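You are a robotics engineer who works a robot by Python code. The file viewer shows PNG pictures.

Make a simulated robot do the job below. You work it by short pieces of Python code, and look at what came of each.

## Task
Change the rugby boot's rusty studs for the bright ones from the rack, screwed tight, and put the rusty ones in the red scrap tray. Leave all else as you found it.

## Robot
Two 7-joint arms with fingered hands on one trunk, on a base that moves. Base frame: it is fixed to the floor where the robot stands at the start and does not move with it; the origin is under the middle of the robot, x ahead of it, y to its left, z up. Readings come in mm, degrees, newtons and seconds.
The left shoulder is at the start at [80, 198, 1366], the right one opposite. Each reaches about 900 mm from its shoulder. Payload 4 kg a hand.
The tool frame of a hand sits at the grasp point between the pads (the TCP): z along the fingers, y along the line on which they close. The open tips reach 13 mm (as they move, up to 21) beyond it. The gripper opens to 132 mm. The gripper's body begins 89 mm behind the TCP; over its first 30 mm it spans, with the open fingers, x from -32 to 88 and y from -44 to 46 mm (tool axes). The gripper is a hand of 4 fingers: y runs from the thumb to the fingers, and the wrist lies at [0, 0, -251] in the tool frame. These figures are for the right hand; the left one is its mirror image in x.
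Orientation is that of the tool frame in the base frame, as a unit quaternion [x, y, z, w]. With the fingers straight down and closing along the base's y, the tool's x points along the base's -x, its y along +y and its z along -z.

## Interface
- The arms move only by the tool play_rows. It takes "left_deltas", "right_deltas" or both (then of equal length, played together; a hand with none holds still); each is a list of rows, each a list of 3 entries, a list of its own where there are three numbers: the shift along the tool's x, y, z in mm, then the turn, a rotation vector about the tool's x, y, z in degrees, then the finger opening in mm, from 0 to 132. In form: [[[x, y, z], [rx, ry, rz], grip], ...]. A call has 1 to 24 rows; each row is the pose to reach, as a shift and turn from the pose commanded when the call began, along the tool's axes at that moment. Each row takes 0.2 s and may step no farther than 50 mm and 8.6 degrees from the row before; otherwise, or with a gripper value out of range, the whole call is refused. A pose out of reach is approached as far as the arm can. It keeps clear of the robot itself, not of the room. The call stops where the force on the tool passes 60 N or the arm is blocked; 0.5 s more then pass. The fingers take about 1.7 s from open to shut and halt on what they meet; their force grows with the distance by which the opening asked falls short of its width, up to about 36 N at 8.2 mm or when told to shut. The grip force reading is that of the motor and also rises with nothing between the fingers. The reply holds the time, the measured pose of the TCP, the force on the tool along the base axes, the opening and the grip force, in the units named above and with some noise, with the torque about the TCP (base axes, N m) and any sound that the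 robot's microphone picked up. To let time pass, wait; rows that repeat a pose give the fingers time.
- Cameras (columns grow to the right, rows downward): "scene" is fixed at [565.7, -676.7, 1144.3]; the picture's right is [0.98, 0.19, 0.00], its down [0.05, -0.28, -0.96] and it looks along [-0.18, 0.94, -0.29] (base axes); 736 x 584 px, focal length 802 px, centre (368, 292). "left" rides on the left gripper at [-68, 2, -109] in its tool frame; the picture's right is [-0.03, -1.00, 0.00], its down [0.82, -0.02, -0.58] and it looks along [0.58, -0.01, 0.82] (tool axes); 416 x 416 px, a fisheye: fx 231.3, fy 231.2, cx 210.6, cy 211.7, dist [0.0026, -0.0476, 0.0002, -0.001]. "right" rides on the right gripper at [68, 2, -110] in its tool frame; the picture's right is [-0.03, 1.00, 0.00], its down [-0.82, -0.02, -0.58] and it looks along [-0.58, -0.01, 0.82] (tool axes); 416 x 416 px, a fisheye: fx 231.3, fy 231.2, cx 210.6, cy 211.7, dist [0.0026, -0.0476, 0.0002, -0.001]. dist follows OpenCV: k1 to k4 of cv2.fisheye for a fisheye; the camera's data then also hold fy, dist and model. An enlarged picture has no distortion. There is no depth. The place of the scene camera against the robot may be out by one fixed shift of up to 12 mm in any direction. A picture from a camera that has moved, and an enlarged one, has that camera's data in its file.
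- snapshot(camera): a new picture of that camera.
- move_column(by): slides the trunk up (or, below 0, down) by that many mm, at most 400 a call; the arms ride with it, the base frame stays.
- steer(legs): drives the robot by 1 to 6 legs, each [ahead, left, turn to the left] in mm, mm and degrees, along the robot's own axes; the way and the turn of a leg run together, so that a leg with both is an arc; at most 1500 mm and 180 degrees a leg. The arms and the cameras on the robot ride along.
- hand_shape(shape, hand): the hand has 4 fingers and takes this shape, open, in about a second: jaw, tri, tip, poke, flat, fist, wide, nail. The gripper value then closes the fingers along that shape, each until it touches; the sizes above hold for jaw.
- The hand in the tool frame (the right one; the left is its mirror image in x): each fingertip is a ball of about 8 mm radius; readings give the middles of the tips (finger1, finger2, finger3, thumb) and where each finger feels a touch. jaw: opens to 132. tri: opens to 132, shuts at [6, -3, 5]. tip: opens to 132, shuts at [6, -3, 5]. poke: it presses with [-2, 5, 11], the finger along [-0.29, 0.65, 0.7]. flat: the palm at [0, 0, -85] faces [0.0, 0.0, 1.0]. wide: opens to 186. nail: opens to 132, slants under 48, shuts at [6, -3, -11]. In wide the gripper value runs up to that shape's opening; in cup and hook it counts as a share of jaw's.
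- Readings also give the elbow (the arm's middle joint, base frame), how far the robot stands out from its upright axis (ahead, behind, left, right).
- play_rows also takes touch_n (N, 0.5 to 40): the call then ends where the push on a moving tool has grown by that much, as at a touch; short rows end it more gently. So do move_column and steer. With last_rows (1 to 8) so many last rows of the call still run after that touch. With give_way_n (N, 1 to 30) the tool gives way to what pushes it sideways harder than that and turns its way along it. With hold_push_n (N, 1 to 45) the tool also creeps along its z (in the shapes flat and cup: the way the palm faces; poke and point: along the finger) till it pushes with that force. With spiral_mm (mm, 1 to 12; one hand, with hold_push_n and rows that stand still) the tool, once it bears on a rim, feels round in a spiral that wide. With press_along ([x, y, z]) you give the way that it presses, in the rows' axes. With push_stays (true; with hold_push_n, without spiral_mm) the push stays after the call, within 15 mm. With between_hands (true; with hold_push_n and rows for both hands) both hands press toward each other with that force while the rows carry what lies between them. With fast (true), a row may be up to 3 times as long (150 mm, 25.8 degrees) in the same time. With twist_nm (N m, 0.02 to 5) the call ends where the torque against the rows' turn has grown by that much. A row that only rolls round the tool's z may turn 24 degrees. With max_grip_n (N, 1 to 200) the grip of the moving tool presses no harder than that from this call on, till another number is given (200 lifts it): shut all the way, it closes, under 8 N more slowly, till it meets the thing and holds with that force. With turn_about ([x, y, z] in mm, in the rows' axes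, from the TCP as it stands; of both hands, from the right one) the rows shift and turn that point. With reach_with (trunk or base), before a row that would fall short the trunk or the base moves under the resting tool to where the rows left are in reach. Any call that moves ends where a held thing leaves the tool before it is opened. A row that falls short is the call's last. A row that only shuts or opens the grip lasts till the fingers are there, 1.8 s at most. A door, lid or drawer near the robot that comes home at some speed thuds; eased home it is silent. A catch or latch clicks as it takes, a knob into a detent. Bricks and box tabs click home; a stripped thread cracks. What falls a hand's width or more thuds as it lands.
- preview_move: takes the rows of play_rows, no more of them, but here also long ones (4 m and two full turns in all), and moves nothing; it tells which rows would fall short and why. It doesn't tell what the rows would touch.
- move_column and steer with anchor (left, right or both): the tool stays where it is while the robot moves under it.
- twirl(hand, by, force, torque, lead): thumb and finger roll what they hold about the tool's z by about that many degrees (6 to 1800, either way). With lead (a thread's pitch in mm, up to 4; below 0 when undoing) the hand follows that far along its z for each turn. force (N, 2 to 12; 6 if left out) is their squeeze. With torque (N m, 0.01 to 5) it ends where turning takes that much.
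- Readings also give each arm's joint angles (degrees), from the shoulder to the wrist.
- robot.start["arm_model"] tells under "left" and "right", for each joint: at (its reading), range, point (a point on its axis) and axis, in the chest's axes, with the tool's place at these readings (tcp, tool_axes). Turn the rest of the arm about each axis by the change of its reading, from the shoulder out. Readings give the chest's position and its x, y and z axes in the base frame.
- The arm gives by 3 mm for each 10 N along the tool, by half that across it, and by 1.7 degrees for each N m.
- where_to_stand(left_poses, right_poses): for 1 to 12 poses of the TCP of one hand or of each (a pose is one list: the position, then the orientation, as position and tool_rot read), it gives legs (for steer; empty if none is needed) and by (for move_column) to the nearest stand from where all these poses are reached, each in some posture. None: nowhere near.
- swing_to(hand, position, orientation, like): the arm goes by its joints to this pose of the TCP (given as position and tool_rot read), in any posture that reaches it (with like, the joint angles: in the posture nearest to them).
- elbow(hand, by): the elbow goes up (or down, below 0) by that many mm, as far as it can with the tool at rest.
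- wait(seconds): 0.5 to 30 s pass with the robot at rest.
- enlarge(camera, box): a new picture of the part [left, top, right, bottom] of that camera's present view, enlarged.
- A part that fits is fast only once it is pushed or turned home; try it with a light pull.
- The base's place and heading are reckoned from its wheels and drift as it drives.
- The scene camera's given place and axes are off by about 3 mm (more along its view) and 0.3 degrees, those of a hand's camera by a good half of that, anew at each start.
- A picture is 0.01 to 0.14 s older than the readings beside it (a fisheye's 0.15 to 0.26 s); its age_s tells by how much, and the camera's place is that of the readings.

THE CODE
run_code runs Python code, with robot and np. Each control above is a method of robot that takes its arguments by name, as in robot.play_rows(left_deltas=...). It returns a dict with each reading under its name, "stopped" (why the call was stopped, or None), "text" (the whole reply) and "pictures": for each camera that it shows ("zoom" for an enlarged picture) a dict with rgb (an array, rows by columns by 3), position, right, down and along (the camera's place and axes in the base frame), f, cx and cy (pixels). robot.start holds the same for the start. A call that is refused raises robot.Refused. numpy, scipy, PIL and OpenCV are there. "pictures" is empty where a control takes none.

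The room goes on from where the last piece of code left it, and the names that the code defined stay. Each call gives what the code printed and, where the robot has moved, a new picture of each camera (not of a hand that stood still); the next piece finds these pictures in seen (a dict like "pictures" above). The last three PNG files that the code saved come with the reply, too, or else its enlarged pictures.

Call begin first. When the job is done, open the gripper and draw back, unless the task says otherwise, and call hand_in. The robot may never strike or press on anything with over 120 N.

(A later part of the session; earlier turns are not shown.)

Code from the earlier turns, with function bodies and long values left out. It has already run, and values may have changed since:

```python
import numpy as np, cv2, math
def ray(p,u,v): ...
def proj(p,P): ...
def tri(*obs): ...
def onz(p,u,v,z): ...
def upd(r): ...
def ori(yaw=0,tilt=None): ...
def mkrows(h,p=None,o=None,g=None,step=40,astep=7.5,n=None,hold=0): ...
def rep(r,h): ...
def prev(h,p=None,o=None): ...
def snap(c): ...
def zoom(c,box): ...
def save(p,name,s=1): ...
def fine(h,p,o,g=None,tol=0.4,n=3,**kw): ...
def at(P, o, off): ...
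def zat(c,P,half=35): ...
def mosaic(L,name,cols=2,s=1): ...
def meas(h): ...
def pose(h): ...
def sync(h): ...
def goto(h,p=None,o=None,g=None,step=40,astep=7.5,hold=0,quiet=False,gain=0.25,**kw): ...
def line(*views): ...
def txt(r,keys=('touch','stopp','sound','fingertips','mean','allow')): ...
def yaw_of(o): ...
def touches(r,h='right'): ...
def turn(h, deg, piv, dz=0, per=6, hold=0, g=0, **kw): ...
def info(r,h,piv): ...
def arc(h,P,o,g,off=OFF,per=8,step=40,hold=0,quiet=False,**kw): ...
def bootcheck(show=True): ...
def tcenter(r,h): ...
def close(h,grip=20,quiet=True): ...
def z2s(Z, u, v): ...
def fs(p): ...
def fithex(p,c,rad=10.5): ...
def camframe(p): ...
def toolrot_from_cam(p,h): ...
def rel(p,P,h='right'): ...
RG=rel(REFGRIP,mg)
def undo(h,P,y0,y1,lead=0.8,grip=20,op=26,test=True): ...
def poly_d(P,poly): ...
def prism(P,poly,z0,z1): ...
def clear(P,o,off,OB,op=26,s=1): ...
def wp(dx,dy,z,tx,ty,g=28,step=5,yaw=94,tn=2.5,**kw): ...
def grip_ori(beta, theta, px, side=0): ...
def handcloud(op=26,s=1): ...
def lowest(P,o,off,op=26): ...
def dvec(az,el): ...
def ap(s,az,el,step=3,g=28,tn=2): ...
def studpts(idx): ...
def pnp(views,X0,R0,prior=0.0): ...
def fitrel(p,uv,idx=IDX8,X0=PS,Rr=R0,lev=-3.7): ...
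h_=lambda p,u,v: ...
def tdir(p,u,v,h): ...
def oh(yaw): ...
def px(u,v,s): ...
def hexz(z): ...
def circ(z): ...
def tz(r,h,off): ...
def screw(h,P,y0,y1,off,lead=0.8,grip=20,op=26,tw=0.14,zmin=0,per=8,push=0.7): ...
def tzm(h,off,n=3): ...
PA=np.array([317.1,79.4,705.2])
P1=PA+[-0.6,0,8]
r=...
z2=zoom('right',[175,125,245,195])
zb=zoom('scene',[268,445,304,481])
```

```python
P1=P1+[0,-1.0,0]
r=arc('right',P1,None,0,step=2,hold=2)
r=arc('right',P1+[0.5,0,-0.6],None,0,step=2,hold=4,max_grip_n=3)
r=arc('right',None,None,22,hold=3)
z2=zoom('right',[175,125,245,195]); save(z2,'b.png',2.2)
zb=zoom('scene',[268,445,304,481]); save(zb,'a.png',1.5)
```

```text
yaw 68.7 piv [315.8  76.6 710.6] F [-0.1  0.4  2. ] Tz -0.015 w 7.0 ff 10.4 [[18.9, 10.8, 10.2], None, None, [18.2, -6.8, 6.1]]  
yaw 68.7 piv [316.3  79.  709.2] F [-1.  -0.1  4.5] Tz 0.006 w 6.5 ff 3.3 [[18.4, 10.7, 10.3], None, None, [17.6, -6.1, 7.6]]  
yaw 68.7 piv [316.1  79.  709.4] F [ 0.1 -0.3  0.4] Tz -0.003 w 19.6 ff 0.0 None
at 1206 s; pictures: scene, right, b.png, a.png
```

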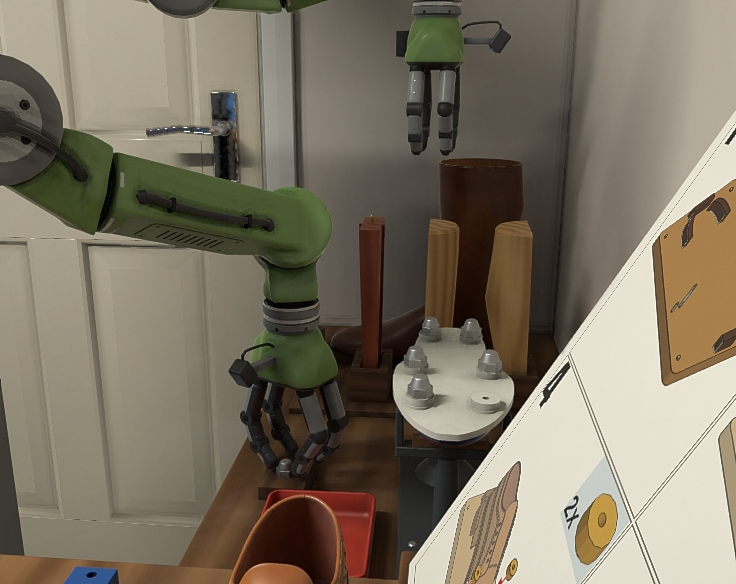

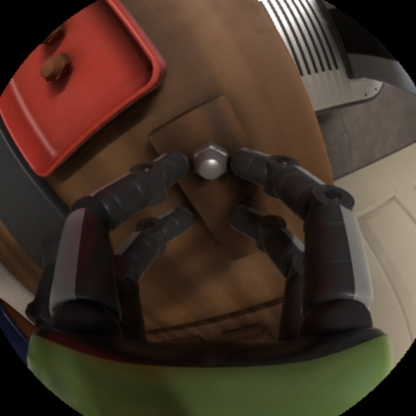

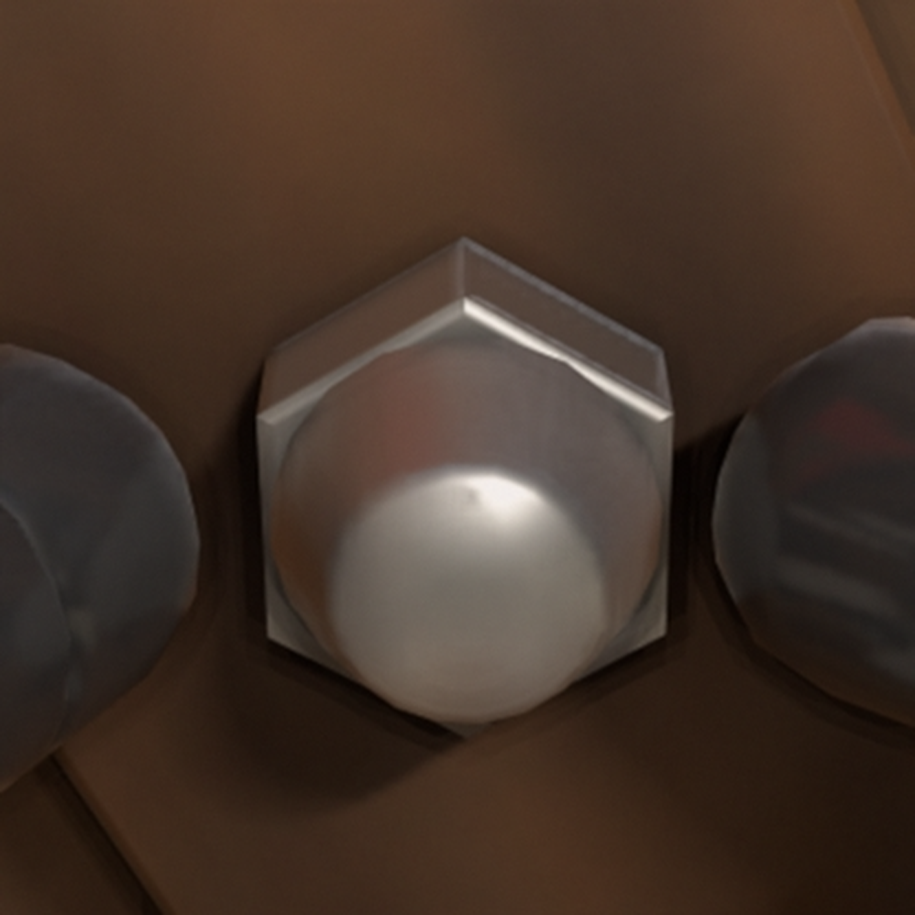

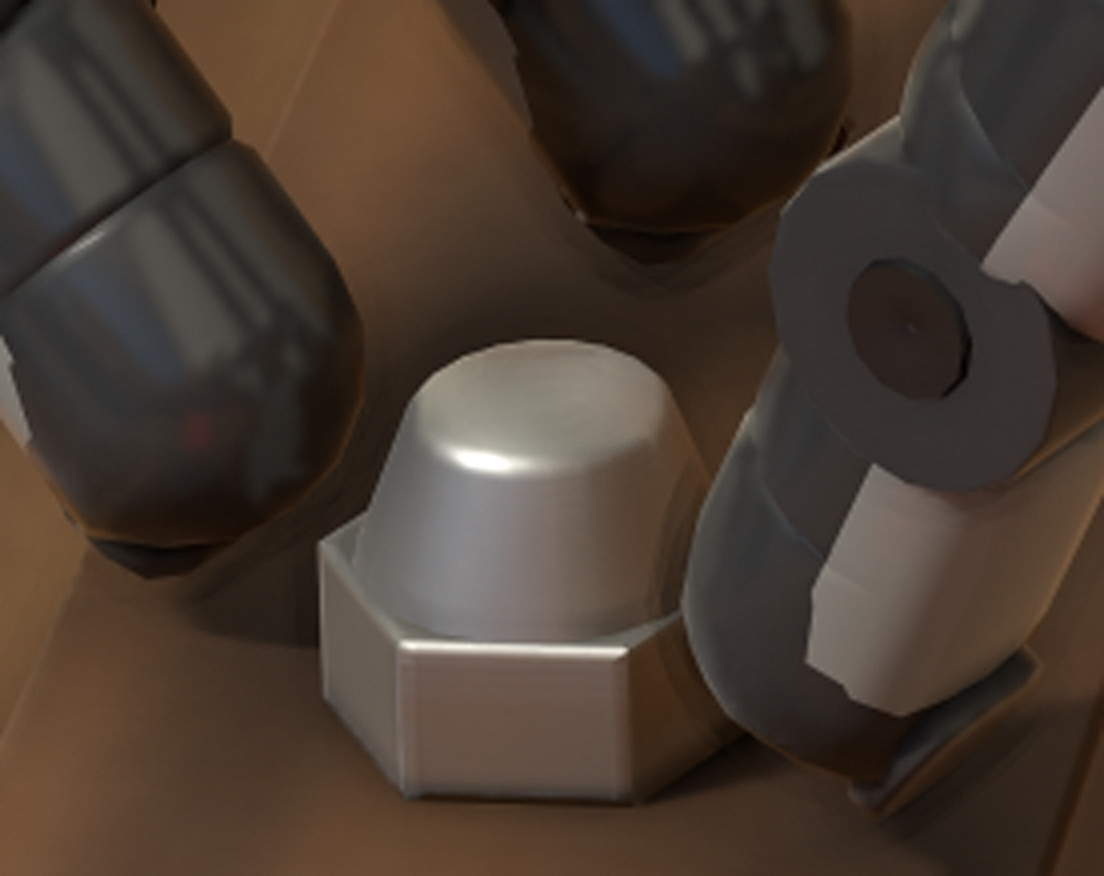

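```python
r=arc('right',[317.1,79.4,750],ori(69),24,step=8,hold=1)
r=upd(robot.hand_shape(shape='nail',hand='right')); print(r['right_gripper_width'],r['right_fingertips'])
for g in (40,28,18,8):
    r=arc('right',None,None,g,hold=3,quiet=True); print(g,r['right_gripper_width'],r['right_fingertips'],r['right_finger_force'])
z2=zoom('right',[150,110,270,230]); save(z2,'b.png',2.2)
zb=zoom('scene',[250,390,330,470]); save(zb,'a.png',1.5)
```

```text
yaw 68.7 piv [316.5  78.  749.8] F [-0.3 -0.7  0.6] Tz 0.000 w 21.6 ff 0.0 None  
122.7 [[18.3, 72.3, 6.1], [-18.0, 71.6, 5.0], [-17.9, -72.9, 5.4], [17.7, -73.3, 7.1]]
40 40.0 [[18.1, 28.0, -10.8], [-17.9, 28.5, -10.6], [-17.9, -27.3, -11.4], [18.2, -27.7, -10.9]] 0.0
28 27.5 [[18.3, 22.1, -10.1], [-18.3, 21.6, -11.0], [-17.8, -21.9, -10.5], [18.2, -21.2, -9.6]] 0.1
18 17.7 [[18.3, 17.2, -11.1], [-18.0, 17.0, -10.7], [-18.1, -16.8, -11.7], [18.2, -17.1, -11.0]] 0.1
8 7.5 [[18.4, 11.7, -10.7], [-18.1, 12.1, -11.9], [-17.9, -11.5, -11.3], [17.6, -12.9, -10.7]] 0.0
at 1216 s; pictures: scene, right, b.png, a.png
```

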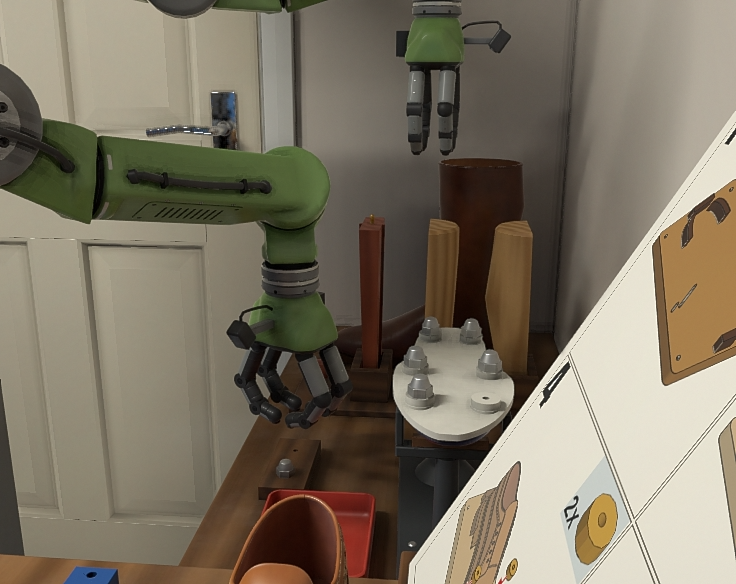

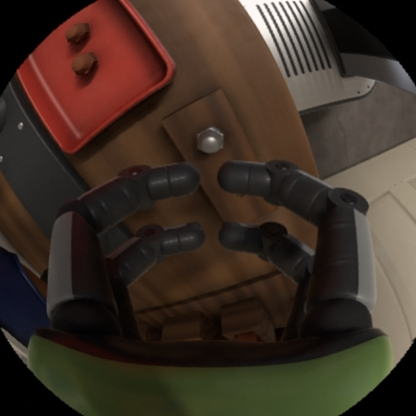

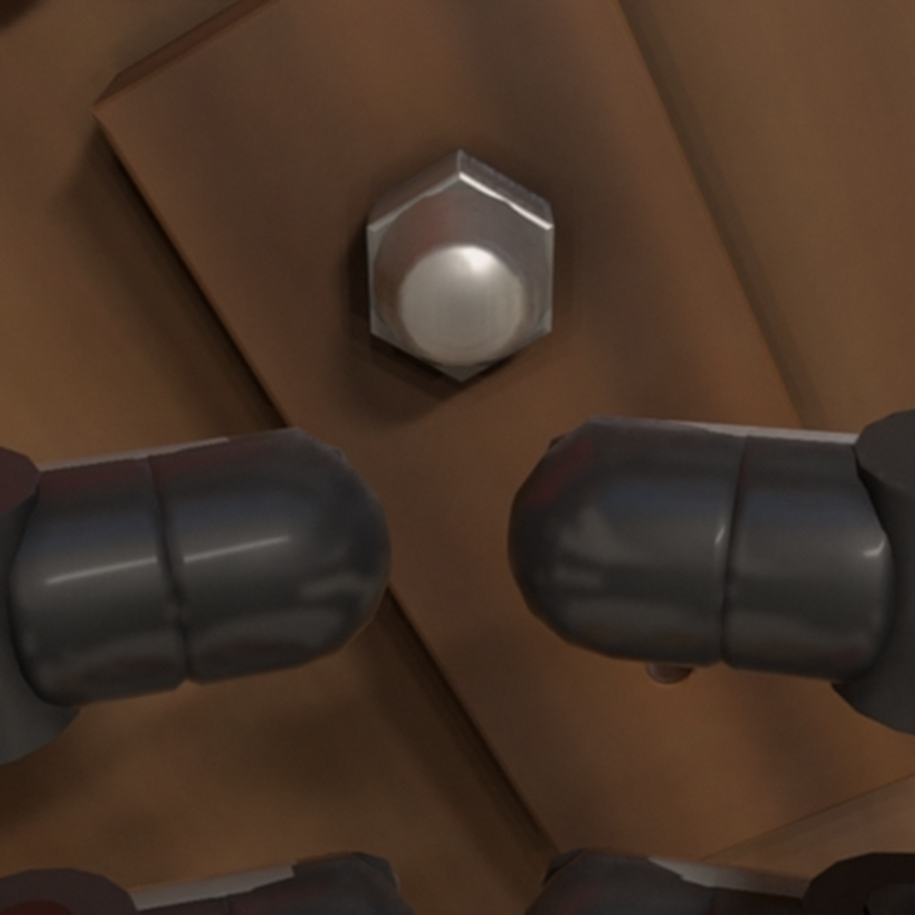

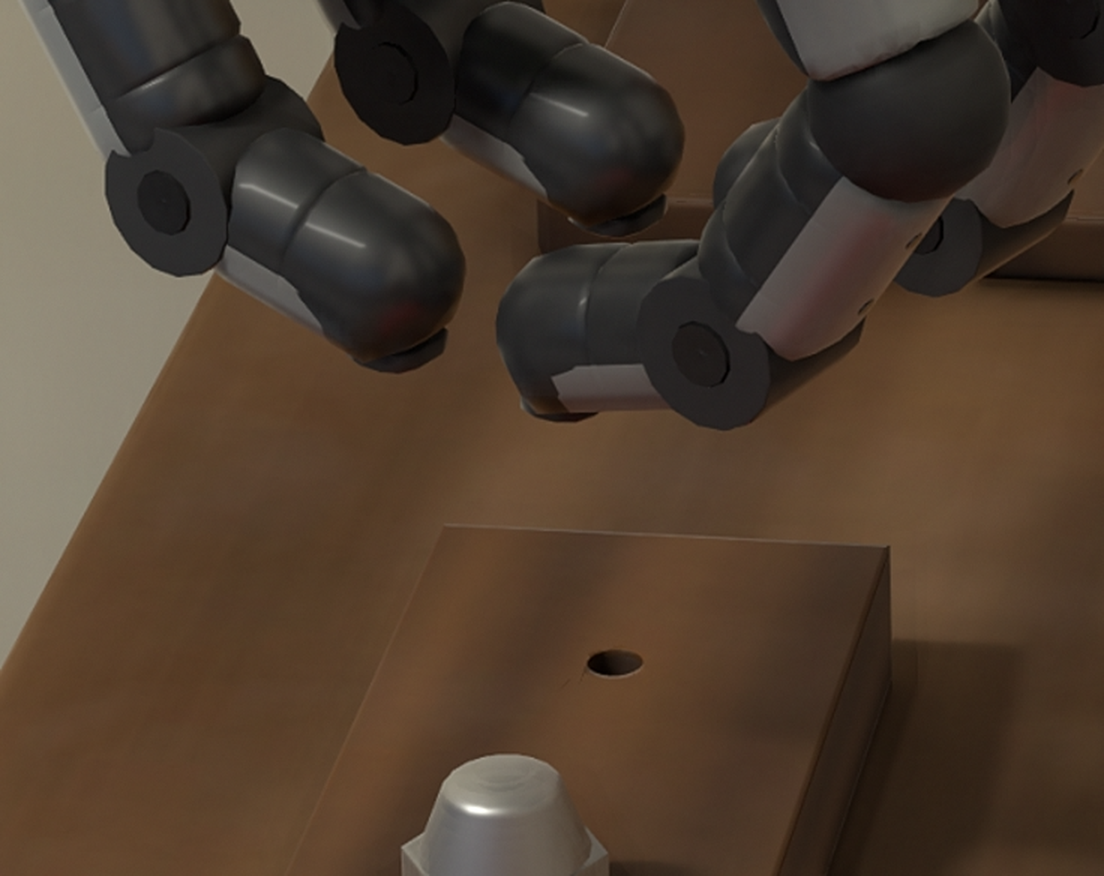

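```python
OFN=np.array([18,0,-11.])
r=arc('right',None,None,27,off=OFN,hold=2)
PA=np.array([317.0,79.0,712])
r=arc('right',PA,ori(69),27,off=OFN,step=6,hold=2,touch_n=4)
z2=zoom('right',[170,138,250,218]); save(z2,'b.png',2.2)
zb=zoom('scene',[260,440,310,490]); save(zb,'a.png',1.5)
```

```text
yaw 68.7 piv [316.4  77.7 765.9] F [ 0.1 -0.2 -0. ] Tz -0.003 w 25.5 ff 0.0 None  
yaw 69.1 piv [317.2  78.6 711.2] F [ 0.1 -0.1 -0.1] Tz -0.012 w 25.5 ff 0.1 None
at 1220 s; pictures: scene, right, b.png, a.png
```

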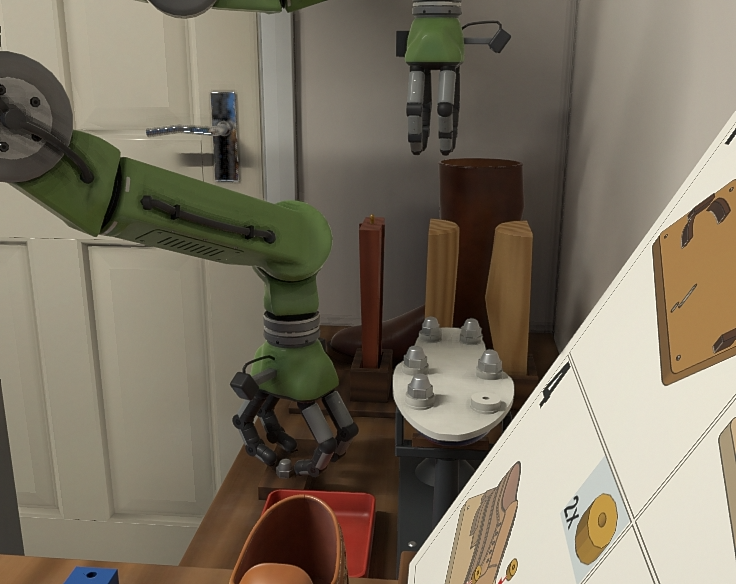

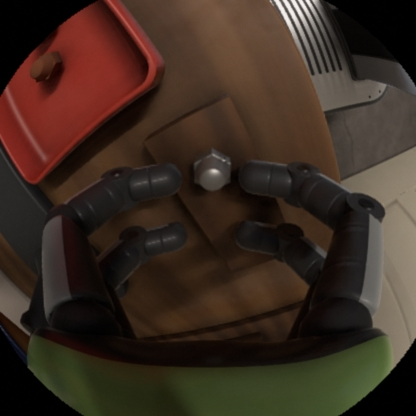

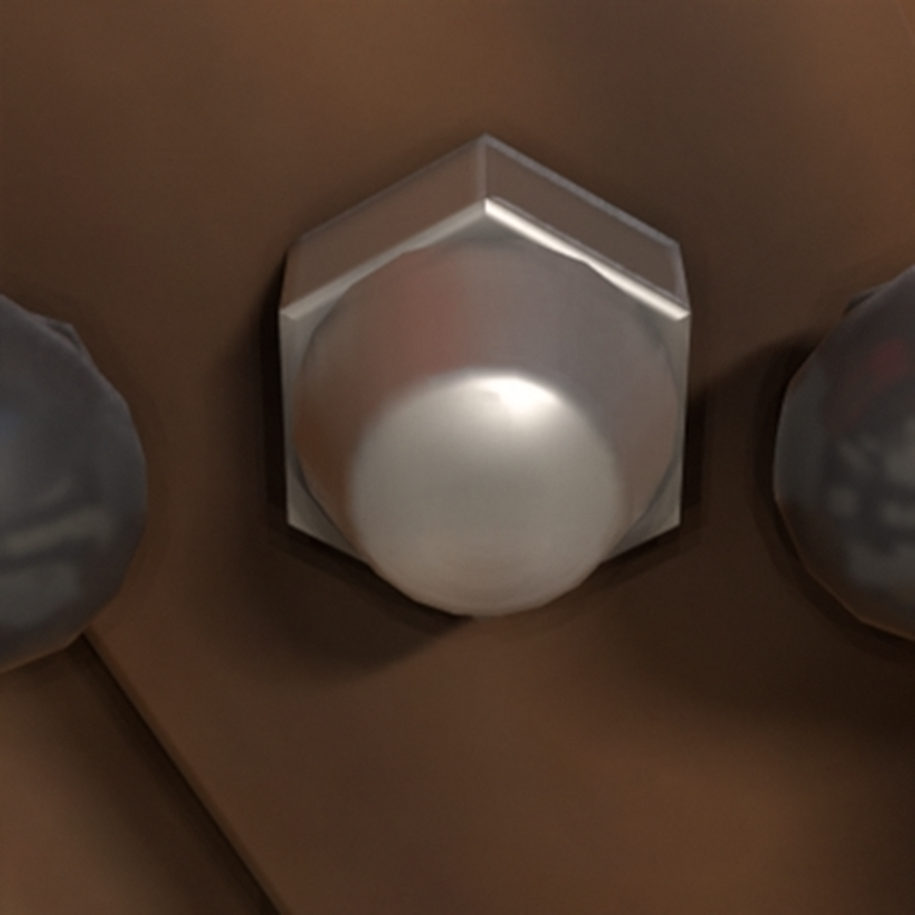

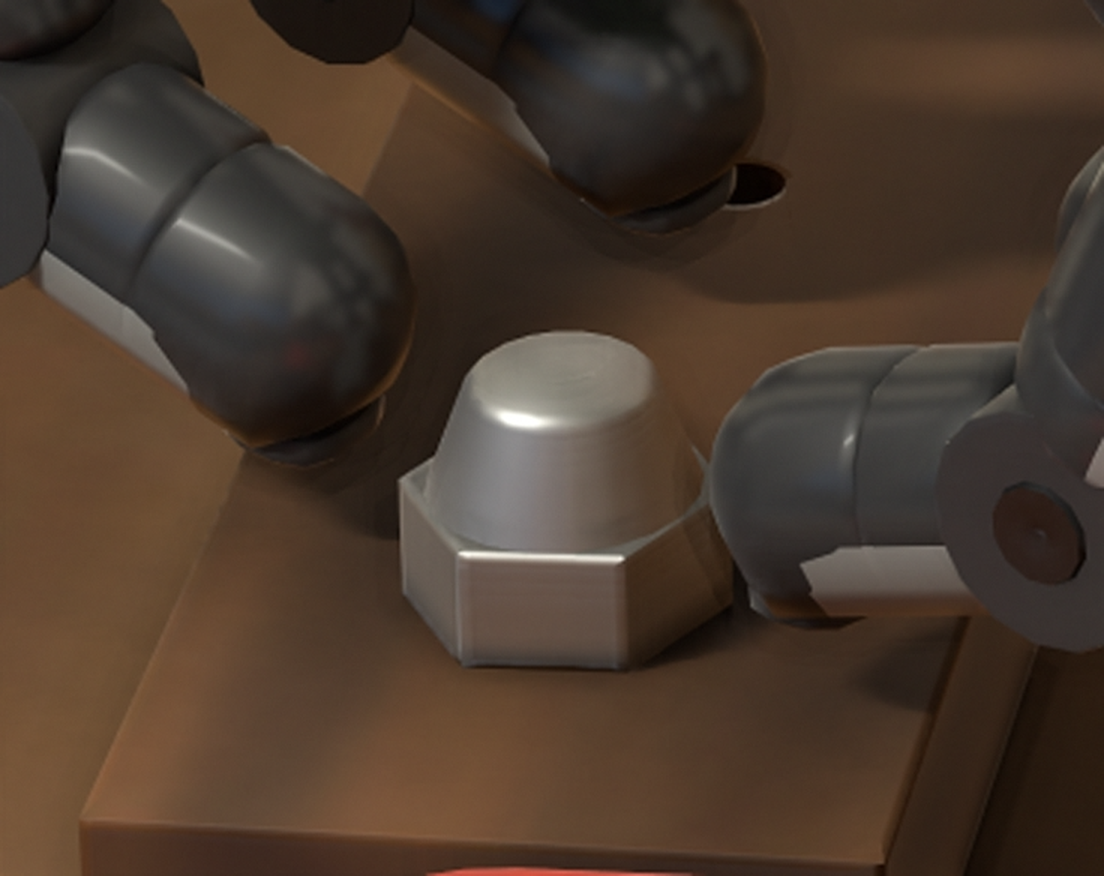

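```python
c=[px(*q,2.2) for q in [(487,201),(690,313),(680,526),(483,622),(288,527),(280,314)]]
m,a=fithex(z2,c); d=rel(z2,m,'right')-(RG+[0,0,-16]); print(d)
dw=ori(69).apply([d[0],0.9,0]); print(dw)
PA=PA+np.r_[dw[:2],0]
for z in np.arange(708,701.9,-0.7):
    PA[2]=z
    r=arc('right',PA,ori(69),27,off=OFN,step=2,hold=2)
    if r['right_mean force'][2]>1.5: break
print(PA)
z2=zoom('right',[170,138,250,218]); save(z2,'b.png',2.2)
zb=zoom('scene',[260,440,310,490]); save(zb,'a.png',1.5)
```

```text
hex centre [317.9  78.4 703.5] corner angle 7.9 radii [10.4 10.5 10.5 10.4 10.6 10.5]
[0.4 1.5 8.9]
[-1. -0.  0.]
yaw 69.1 piv [318.4  79.  707.7] F [-0.   0.3  0.1] Tz -0.018 w 25.5 ff 0.1 None  
yaw 69.1 piv [318.5  79.  707.8] F [-0.5 -0.1 -0.3] Tz 0.017 w 25.5 ff 0.1 None  
yaw 69.1 piv [317.7  79.  707.3] F [0.1 0.1 0.1] Tz -0.000 w 25.5 ff 0.0 None  
yaw 69.2 piv [316.1  78.9 705.2] F [-0.3  0.6  0.2] Tz 0.019 w 25.5 ff 0.1 None  
yaw 69.2 piv [317.8  79.5 705.5] F [ 0.1 -0.4 -0.3] Tz 0.015 w 25.5 ff 0.0 None  
yaw 69.2 piv [317.2  78.  704.3] F [-0.   0.2  0.6] Tz 0.011 w 25.5 ff 0.0 [None, None, None, [21.0, -17.6, -4.1]]  
yaw 69.2 piv [317.2  80.  704.2] F [-0.2 -0.3  1.5] Tz -0.009 w 26.8 ff 0.1 [[21.4, 16.5, -2.4], None, None, [17.2, -19.8, -3.1]]  
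yaw 68.9 piv [316.9  80.6 704. ] F [-0.1 -1.1  3.9] Tz 0.024 w 27.5 ff 0.2 [[18.0, 18.5, -2.8], [-18.8, 17.7, -2.4], None, [19.2, -21.5, -3.7]]  
[316.   79.  703.1]
at 1226 s; pictures: scene, right, b.png, a.png
```

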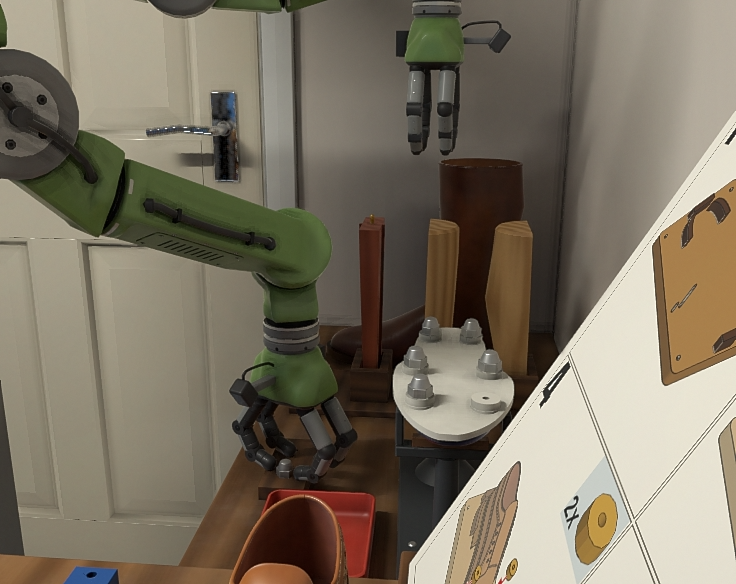

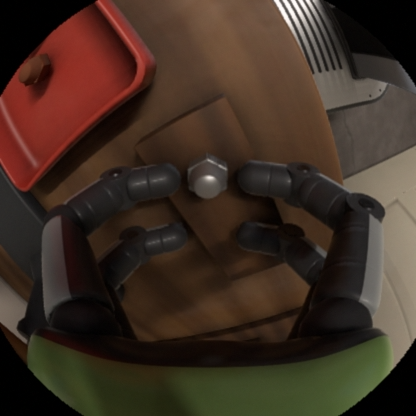

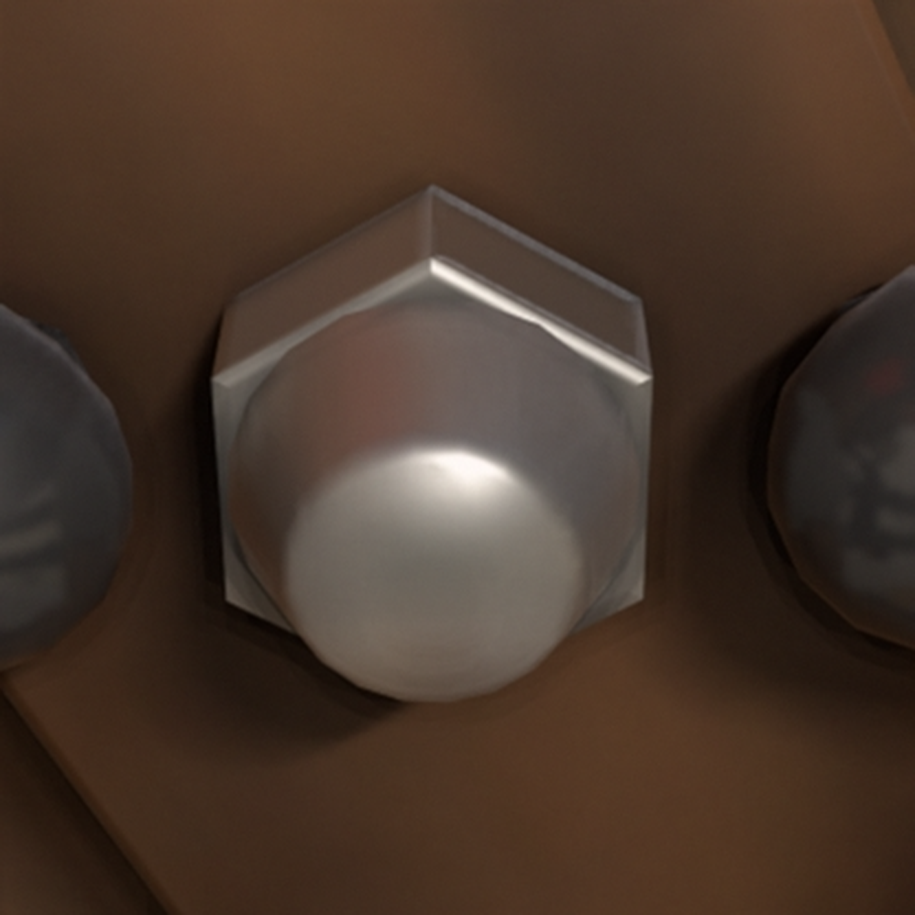

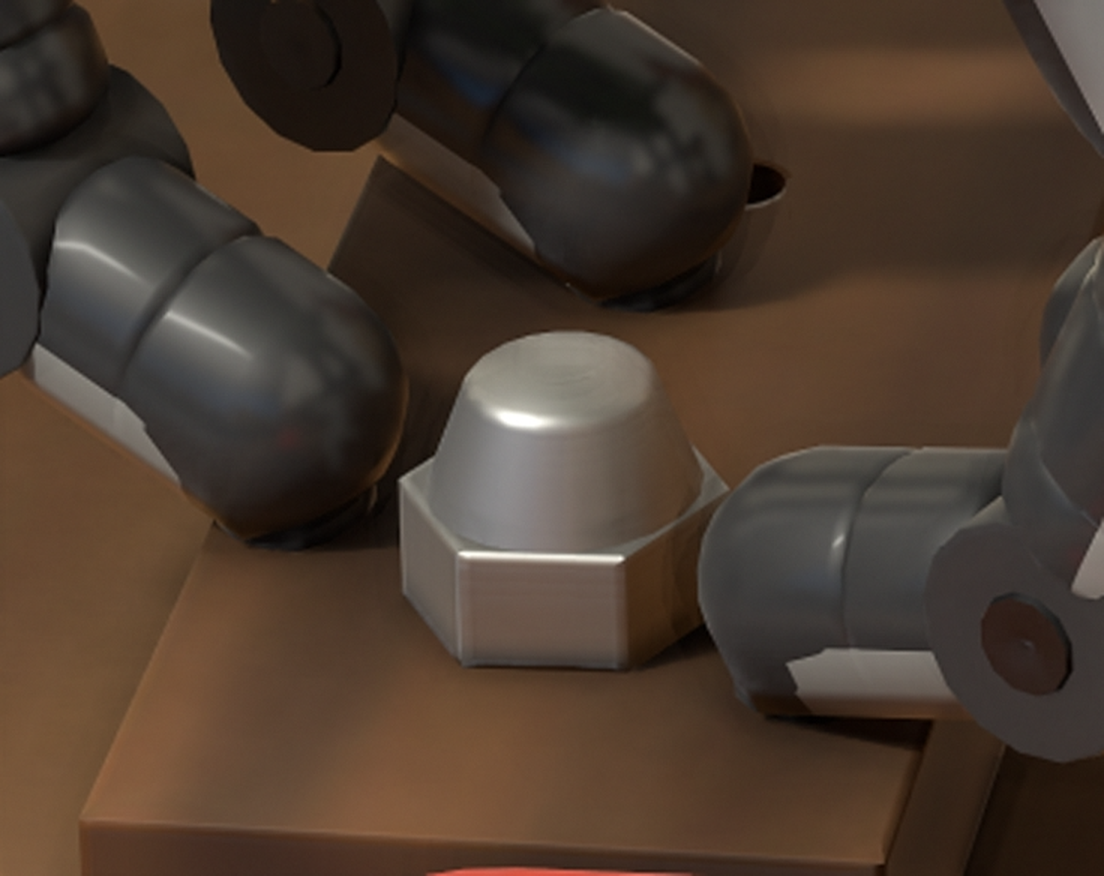

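```python
PA=np.array([316.6,78.7,703.3])
r=arc('right',PA,ori(69),27,off=OFN,step=2,hold=2)
r=arc('right',None,None,0,off=OFN,hold=4,max_grip_n=5,hold_push_n=3)
r=arc('right',None,None,0,off=OFN,hold=3,max_grip_n=5)
print(r['right_fingertips'])
z2=zoom('right',[170,138,250,218]); save(z2,'b.png',2.2)
zb=zoom('scene',[260,440,310,490]); save(zb,'a.png',1.5)
```

```text
yaw 68.9 piv [317.1  80.7 703.6] F [-0.1 -1.4  4.6] Tz -0.007 w 26.9 ff 0.1 [[17.5, 17.4, -3.1], [-19.1, 17.3, -3.4], None, [18.8, -20.8, -2.9]]  
yaw 68.9 piv [317.6  79.6 703.9] F [1.  0.4 2.3] Tz -0.074 w 13.5 ff 5.2 [[18.1, 9.4, -11.4], None, [-14.0, -12.8, -2.9], [17.9, -11.5, -9.1]]  
yaw 68.9 piv [318.   79.2 704.1] F [4.  0.1 0.6] Tz -0.096 w 12.0 ff 5.0 [[18.7, 9.0, -11.0], None, [-14.5, -12.1, -3.2], [19.3, -10.8, -8.3]]  
[[17.5, 14.6, -12.3], [-17.7, 2.9, -13.1], [-18.2, -17.7, -9.4], [18.7, -15.1, -10.7]]
at 1229 s; pictures: scene, right, b.png, a.png
```

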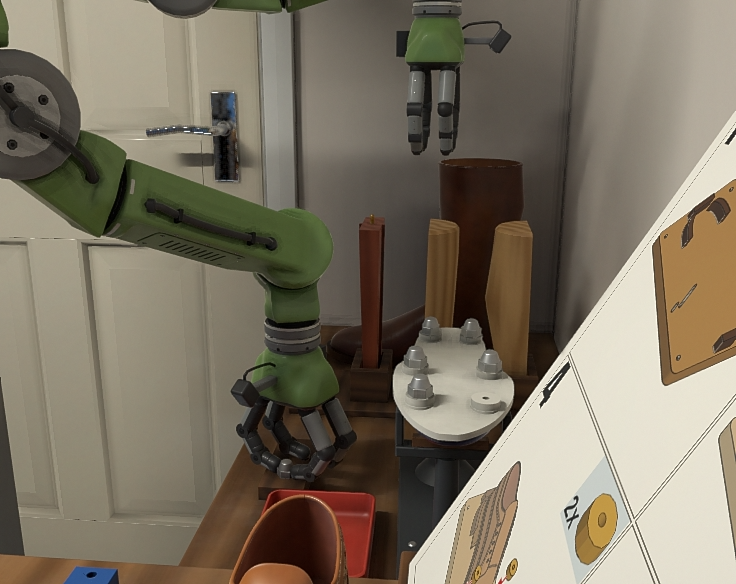

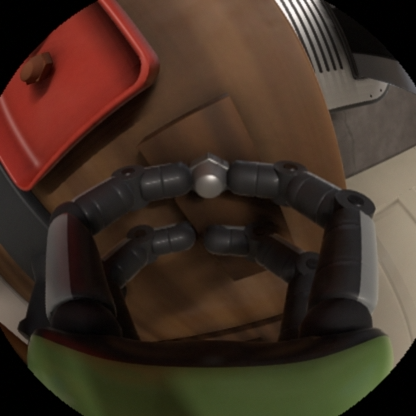

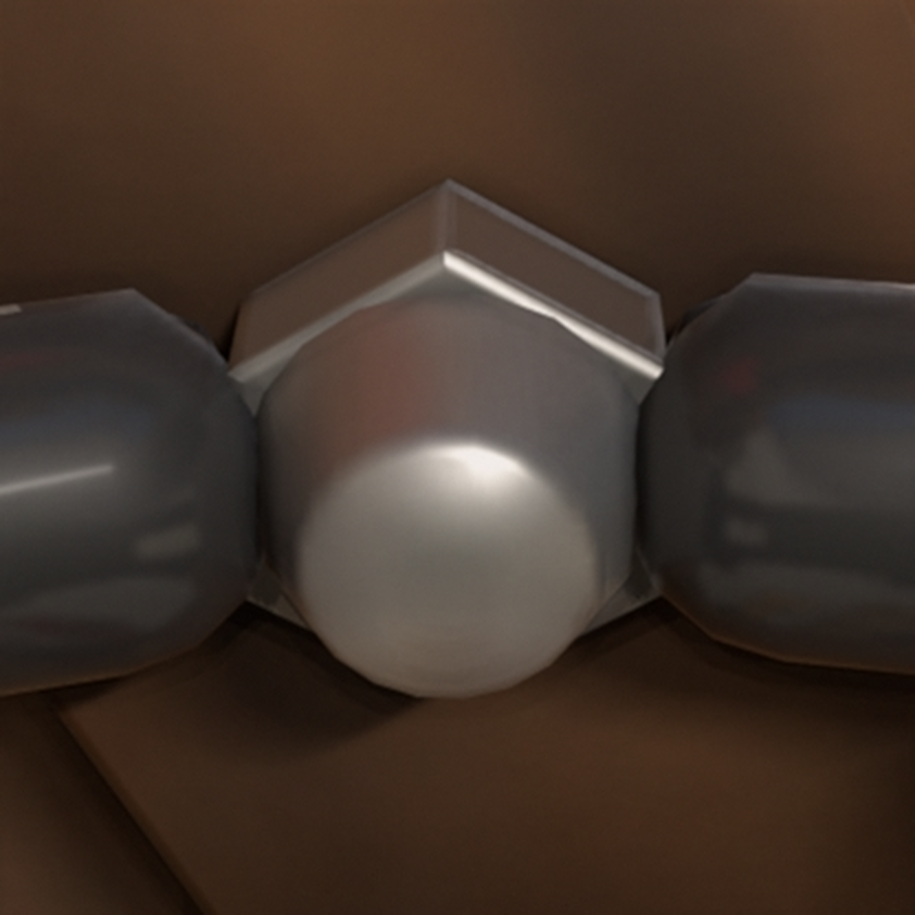

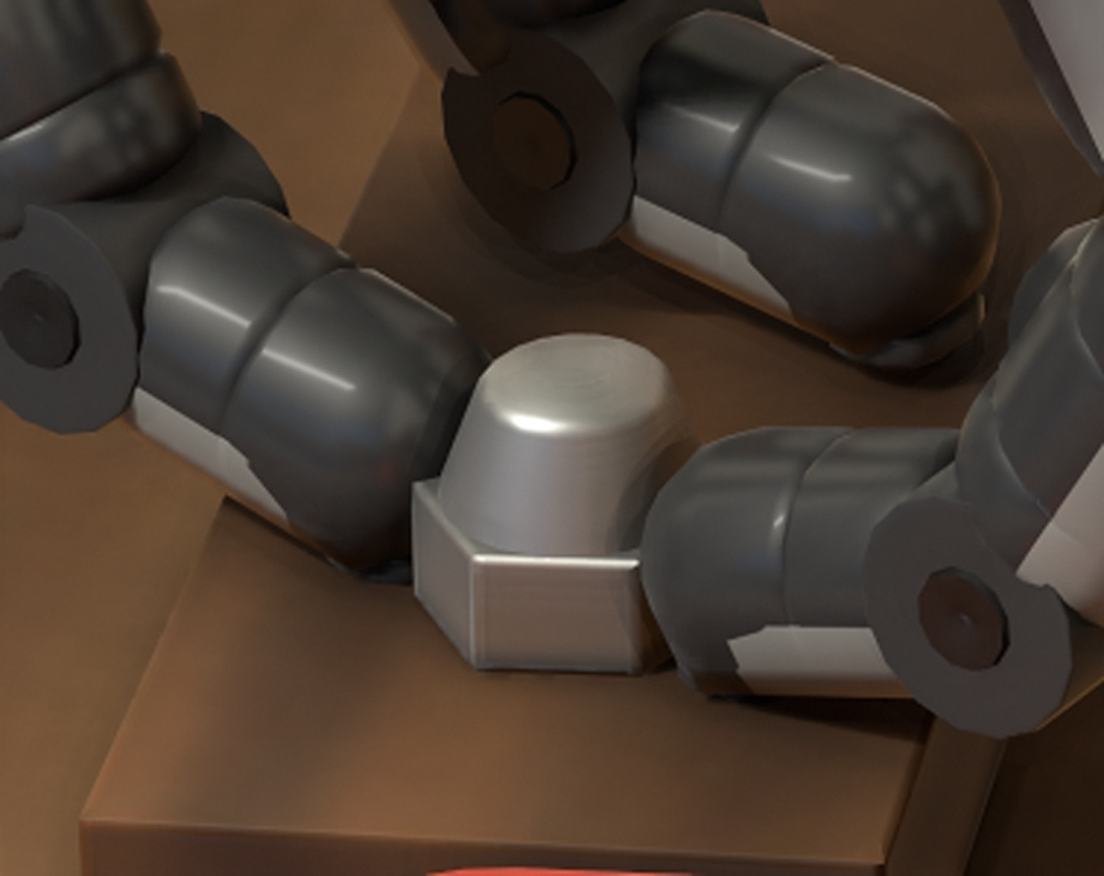

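```python
p0=pose('right')[0]+pose('right')[1].apply(OFN); print(p0)
r=arc('right',p0+[0,0,2.5],None,0,off=OFN,step=0.6,hold=3)
print(r['right_fingertips'])
za=zoom('right',[170,138,250,218])
r=arc('right',p0+[0,0,10],None,0,off=OFN,step=1,hold=3)
print(r['right_fingertips'])
z2=zoom('right',[170,138,250,218]); mosaic([za,z2],'b.png',s=1.6)
zb=zoom('scene',[260,435,310,485]); save(zb,'a.png',1.5)
```

```text
[317.6  79.6 703.9]
yaw 68.9 piv [317.5  79.6 705.8] F [ 0.5  0.2 -0.4] Tz 0.002 w 10.5 ff 3.2 [[17.4, 8.8, -11.0], None, None, [18.6, -9.6, -11.0]]  
[[18.4, 14.3, -11.5], [-17.6, 5.7, -11.4], [-18.1, -12.9, -13.0], [17.3, -15.7, -11.0]]
yaw 68.9 piv [316.1  79.9 713.2] F [-0.1  0.3  0.3] Tz 0.003 w 9.7 ff 3.1 [[18.3, 9.3, -10.8], None, None, [17.9, -9.0, -11.0]]  
[[18.4, 14.3, -11.5], [-17.7, 4.3, -12.8], [-17.9, -11.5, -13.5], [17.4, -15.0, -10.4]]
at 1233 s; pictures: scene, right, b.png, a.png
```

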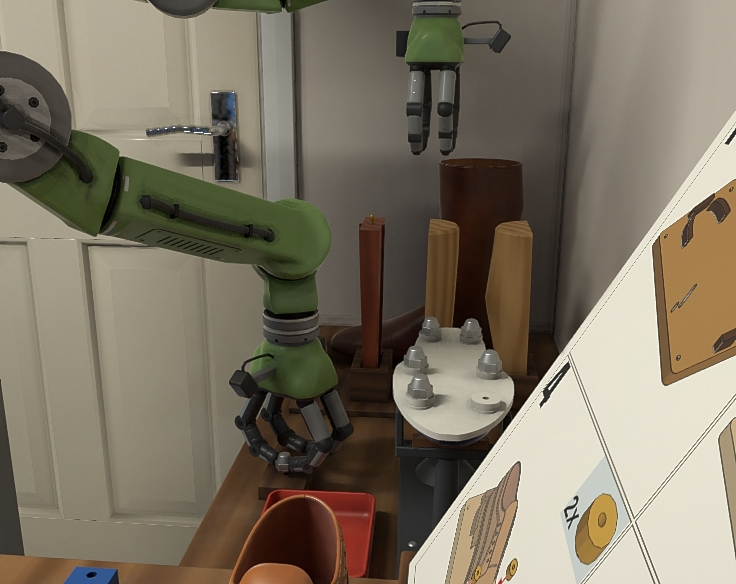

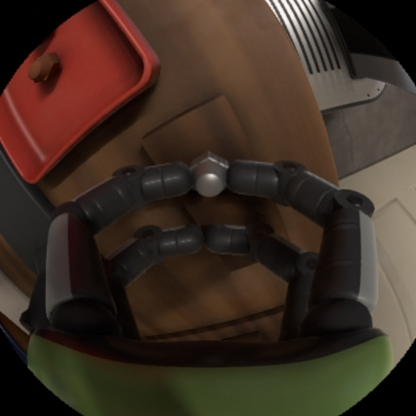

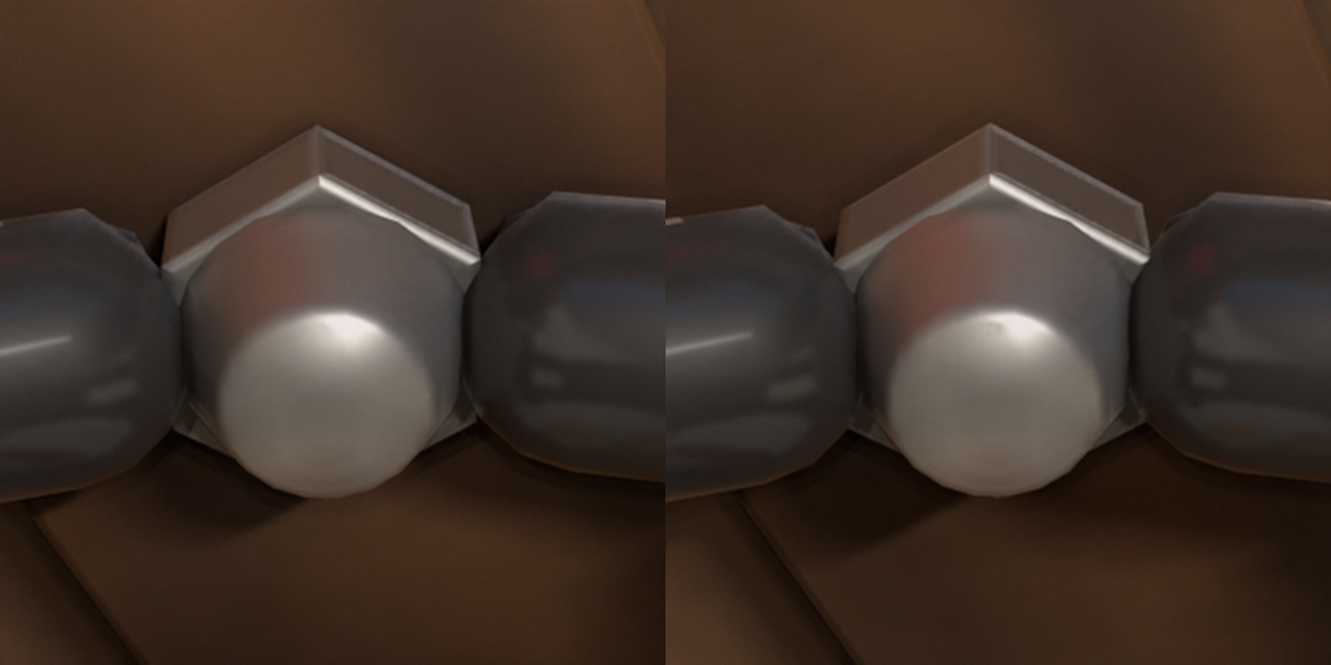

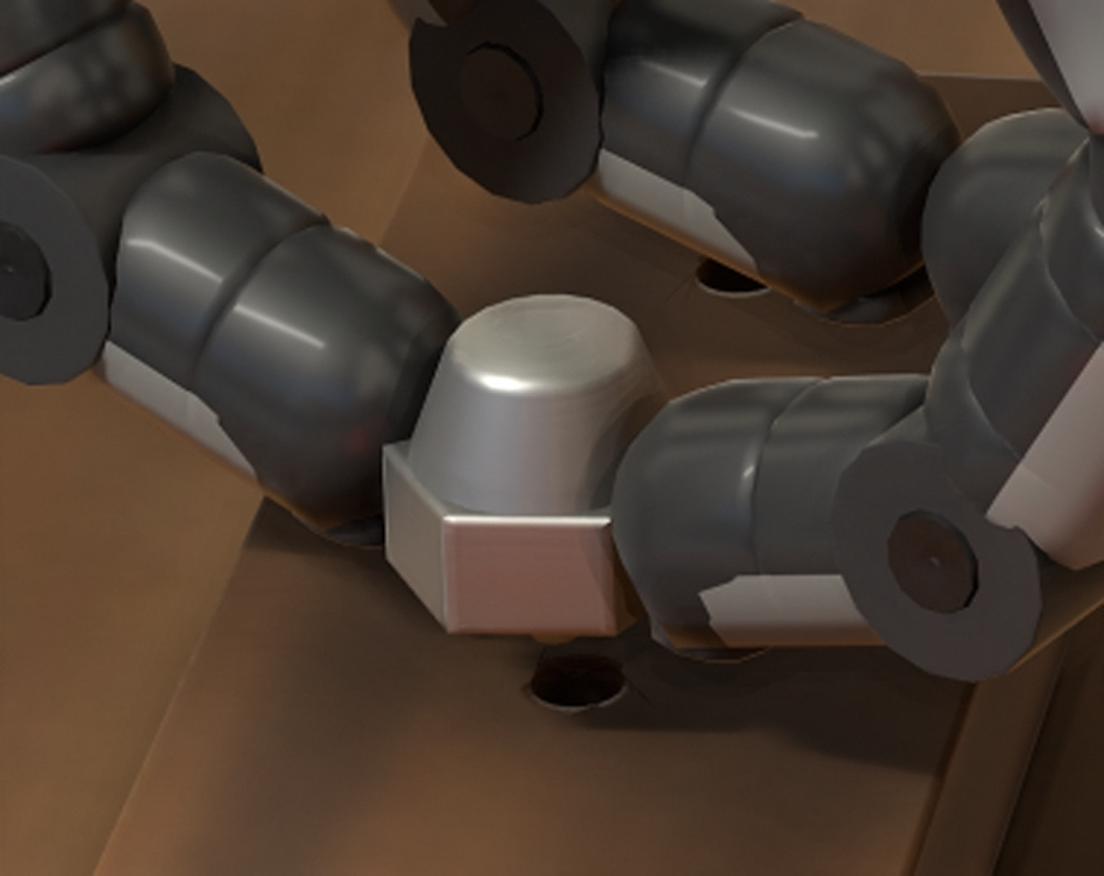

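```python
L=[zoom('right',[170,138,250,218])]
for g in (6,6,8):
    r=arc('right',None,None,0,off=OFN,hold=5,max_grip_n=g)
    print(r['right_fingertips'])
    L.append(zoom('right',[170,138,250,218]))
mosaic(L,'b.png',s=1.3)
zb=zoom('scene',[260,435,310,485]); save(zb,'a.png',1.5)
```

```text
yaw 68.9 piv [316.1  79.9 713.2] F [ 0.  -0.3 -0.2] Tz -0.022 w 9.7 ff 3.0 [[18.4, 9.1, -10.7], None, None, [18.8, -9.7, -10.7]]  
[[18.4, 14.3, -11.5], [-17.7, 4.3, -12.8], [-17.9, -11.5, -13.5], [17.4, -15.0, -10.4]]
yaw 68.9 piv [316.1  79.9 713.2] F [ 0.1  0.1 -0.2] Tz -0.001 w 9.7 ff 3.4 [[18.6, 9.0, -10.4], None, None, [18.2, -9.0, -10.4]]  
[[18.4, 14.3, -11.5], [-17.7, 4.3, -12.8], [-17.9, -11.5, -13.5], [17.4, -15.0, -10.4]]
yaw 68.9 piv [316.1  79.9 713.2] F [-0.2  0.  -0.2] Tz 0.013 w 9.0 ff 3.5 [[18.0, 9.2, -11.1], None, None, [17.4, -9.1, -11.2]]  
[[18.4, 14.3, -11.5], [-17.8, 2.8, -11.9], [-17.9, -11.5, -13.5], [17.4, -15.0, -10.4]]
at 1237 s; pictures: scene, b.png, a.png
```

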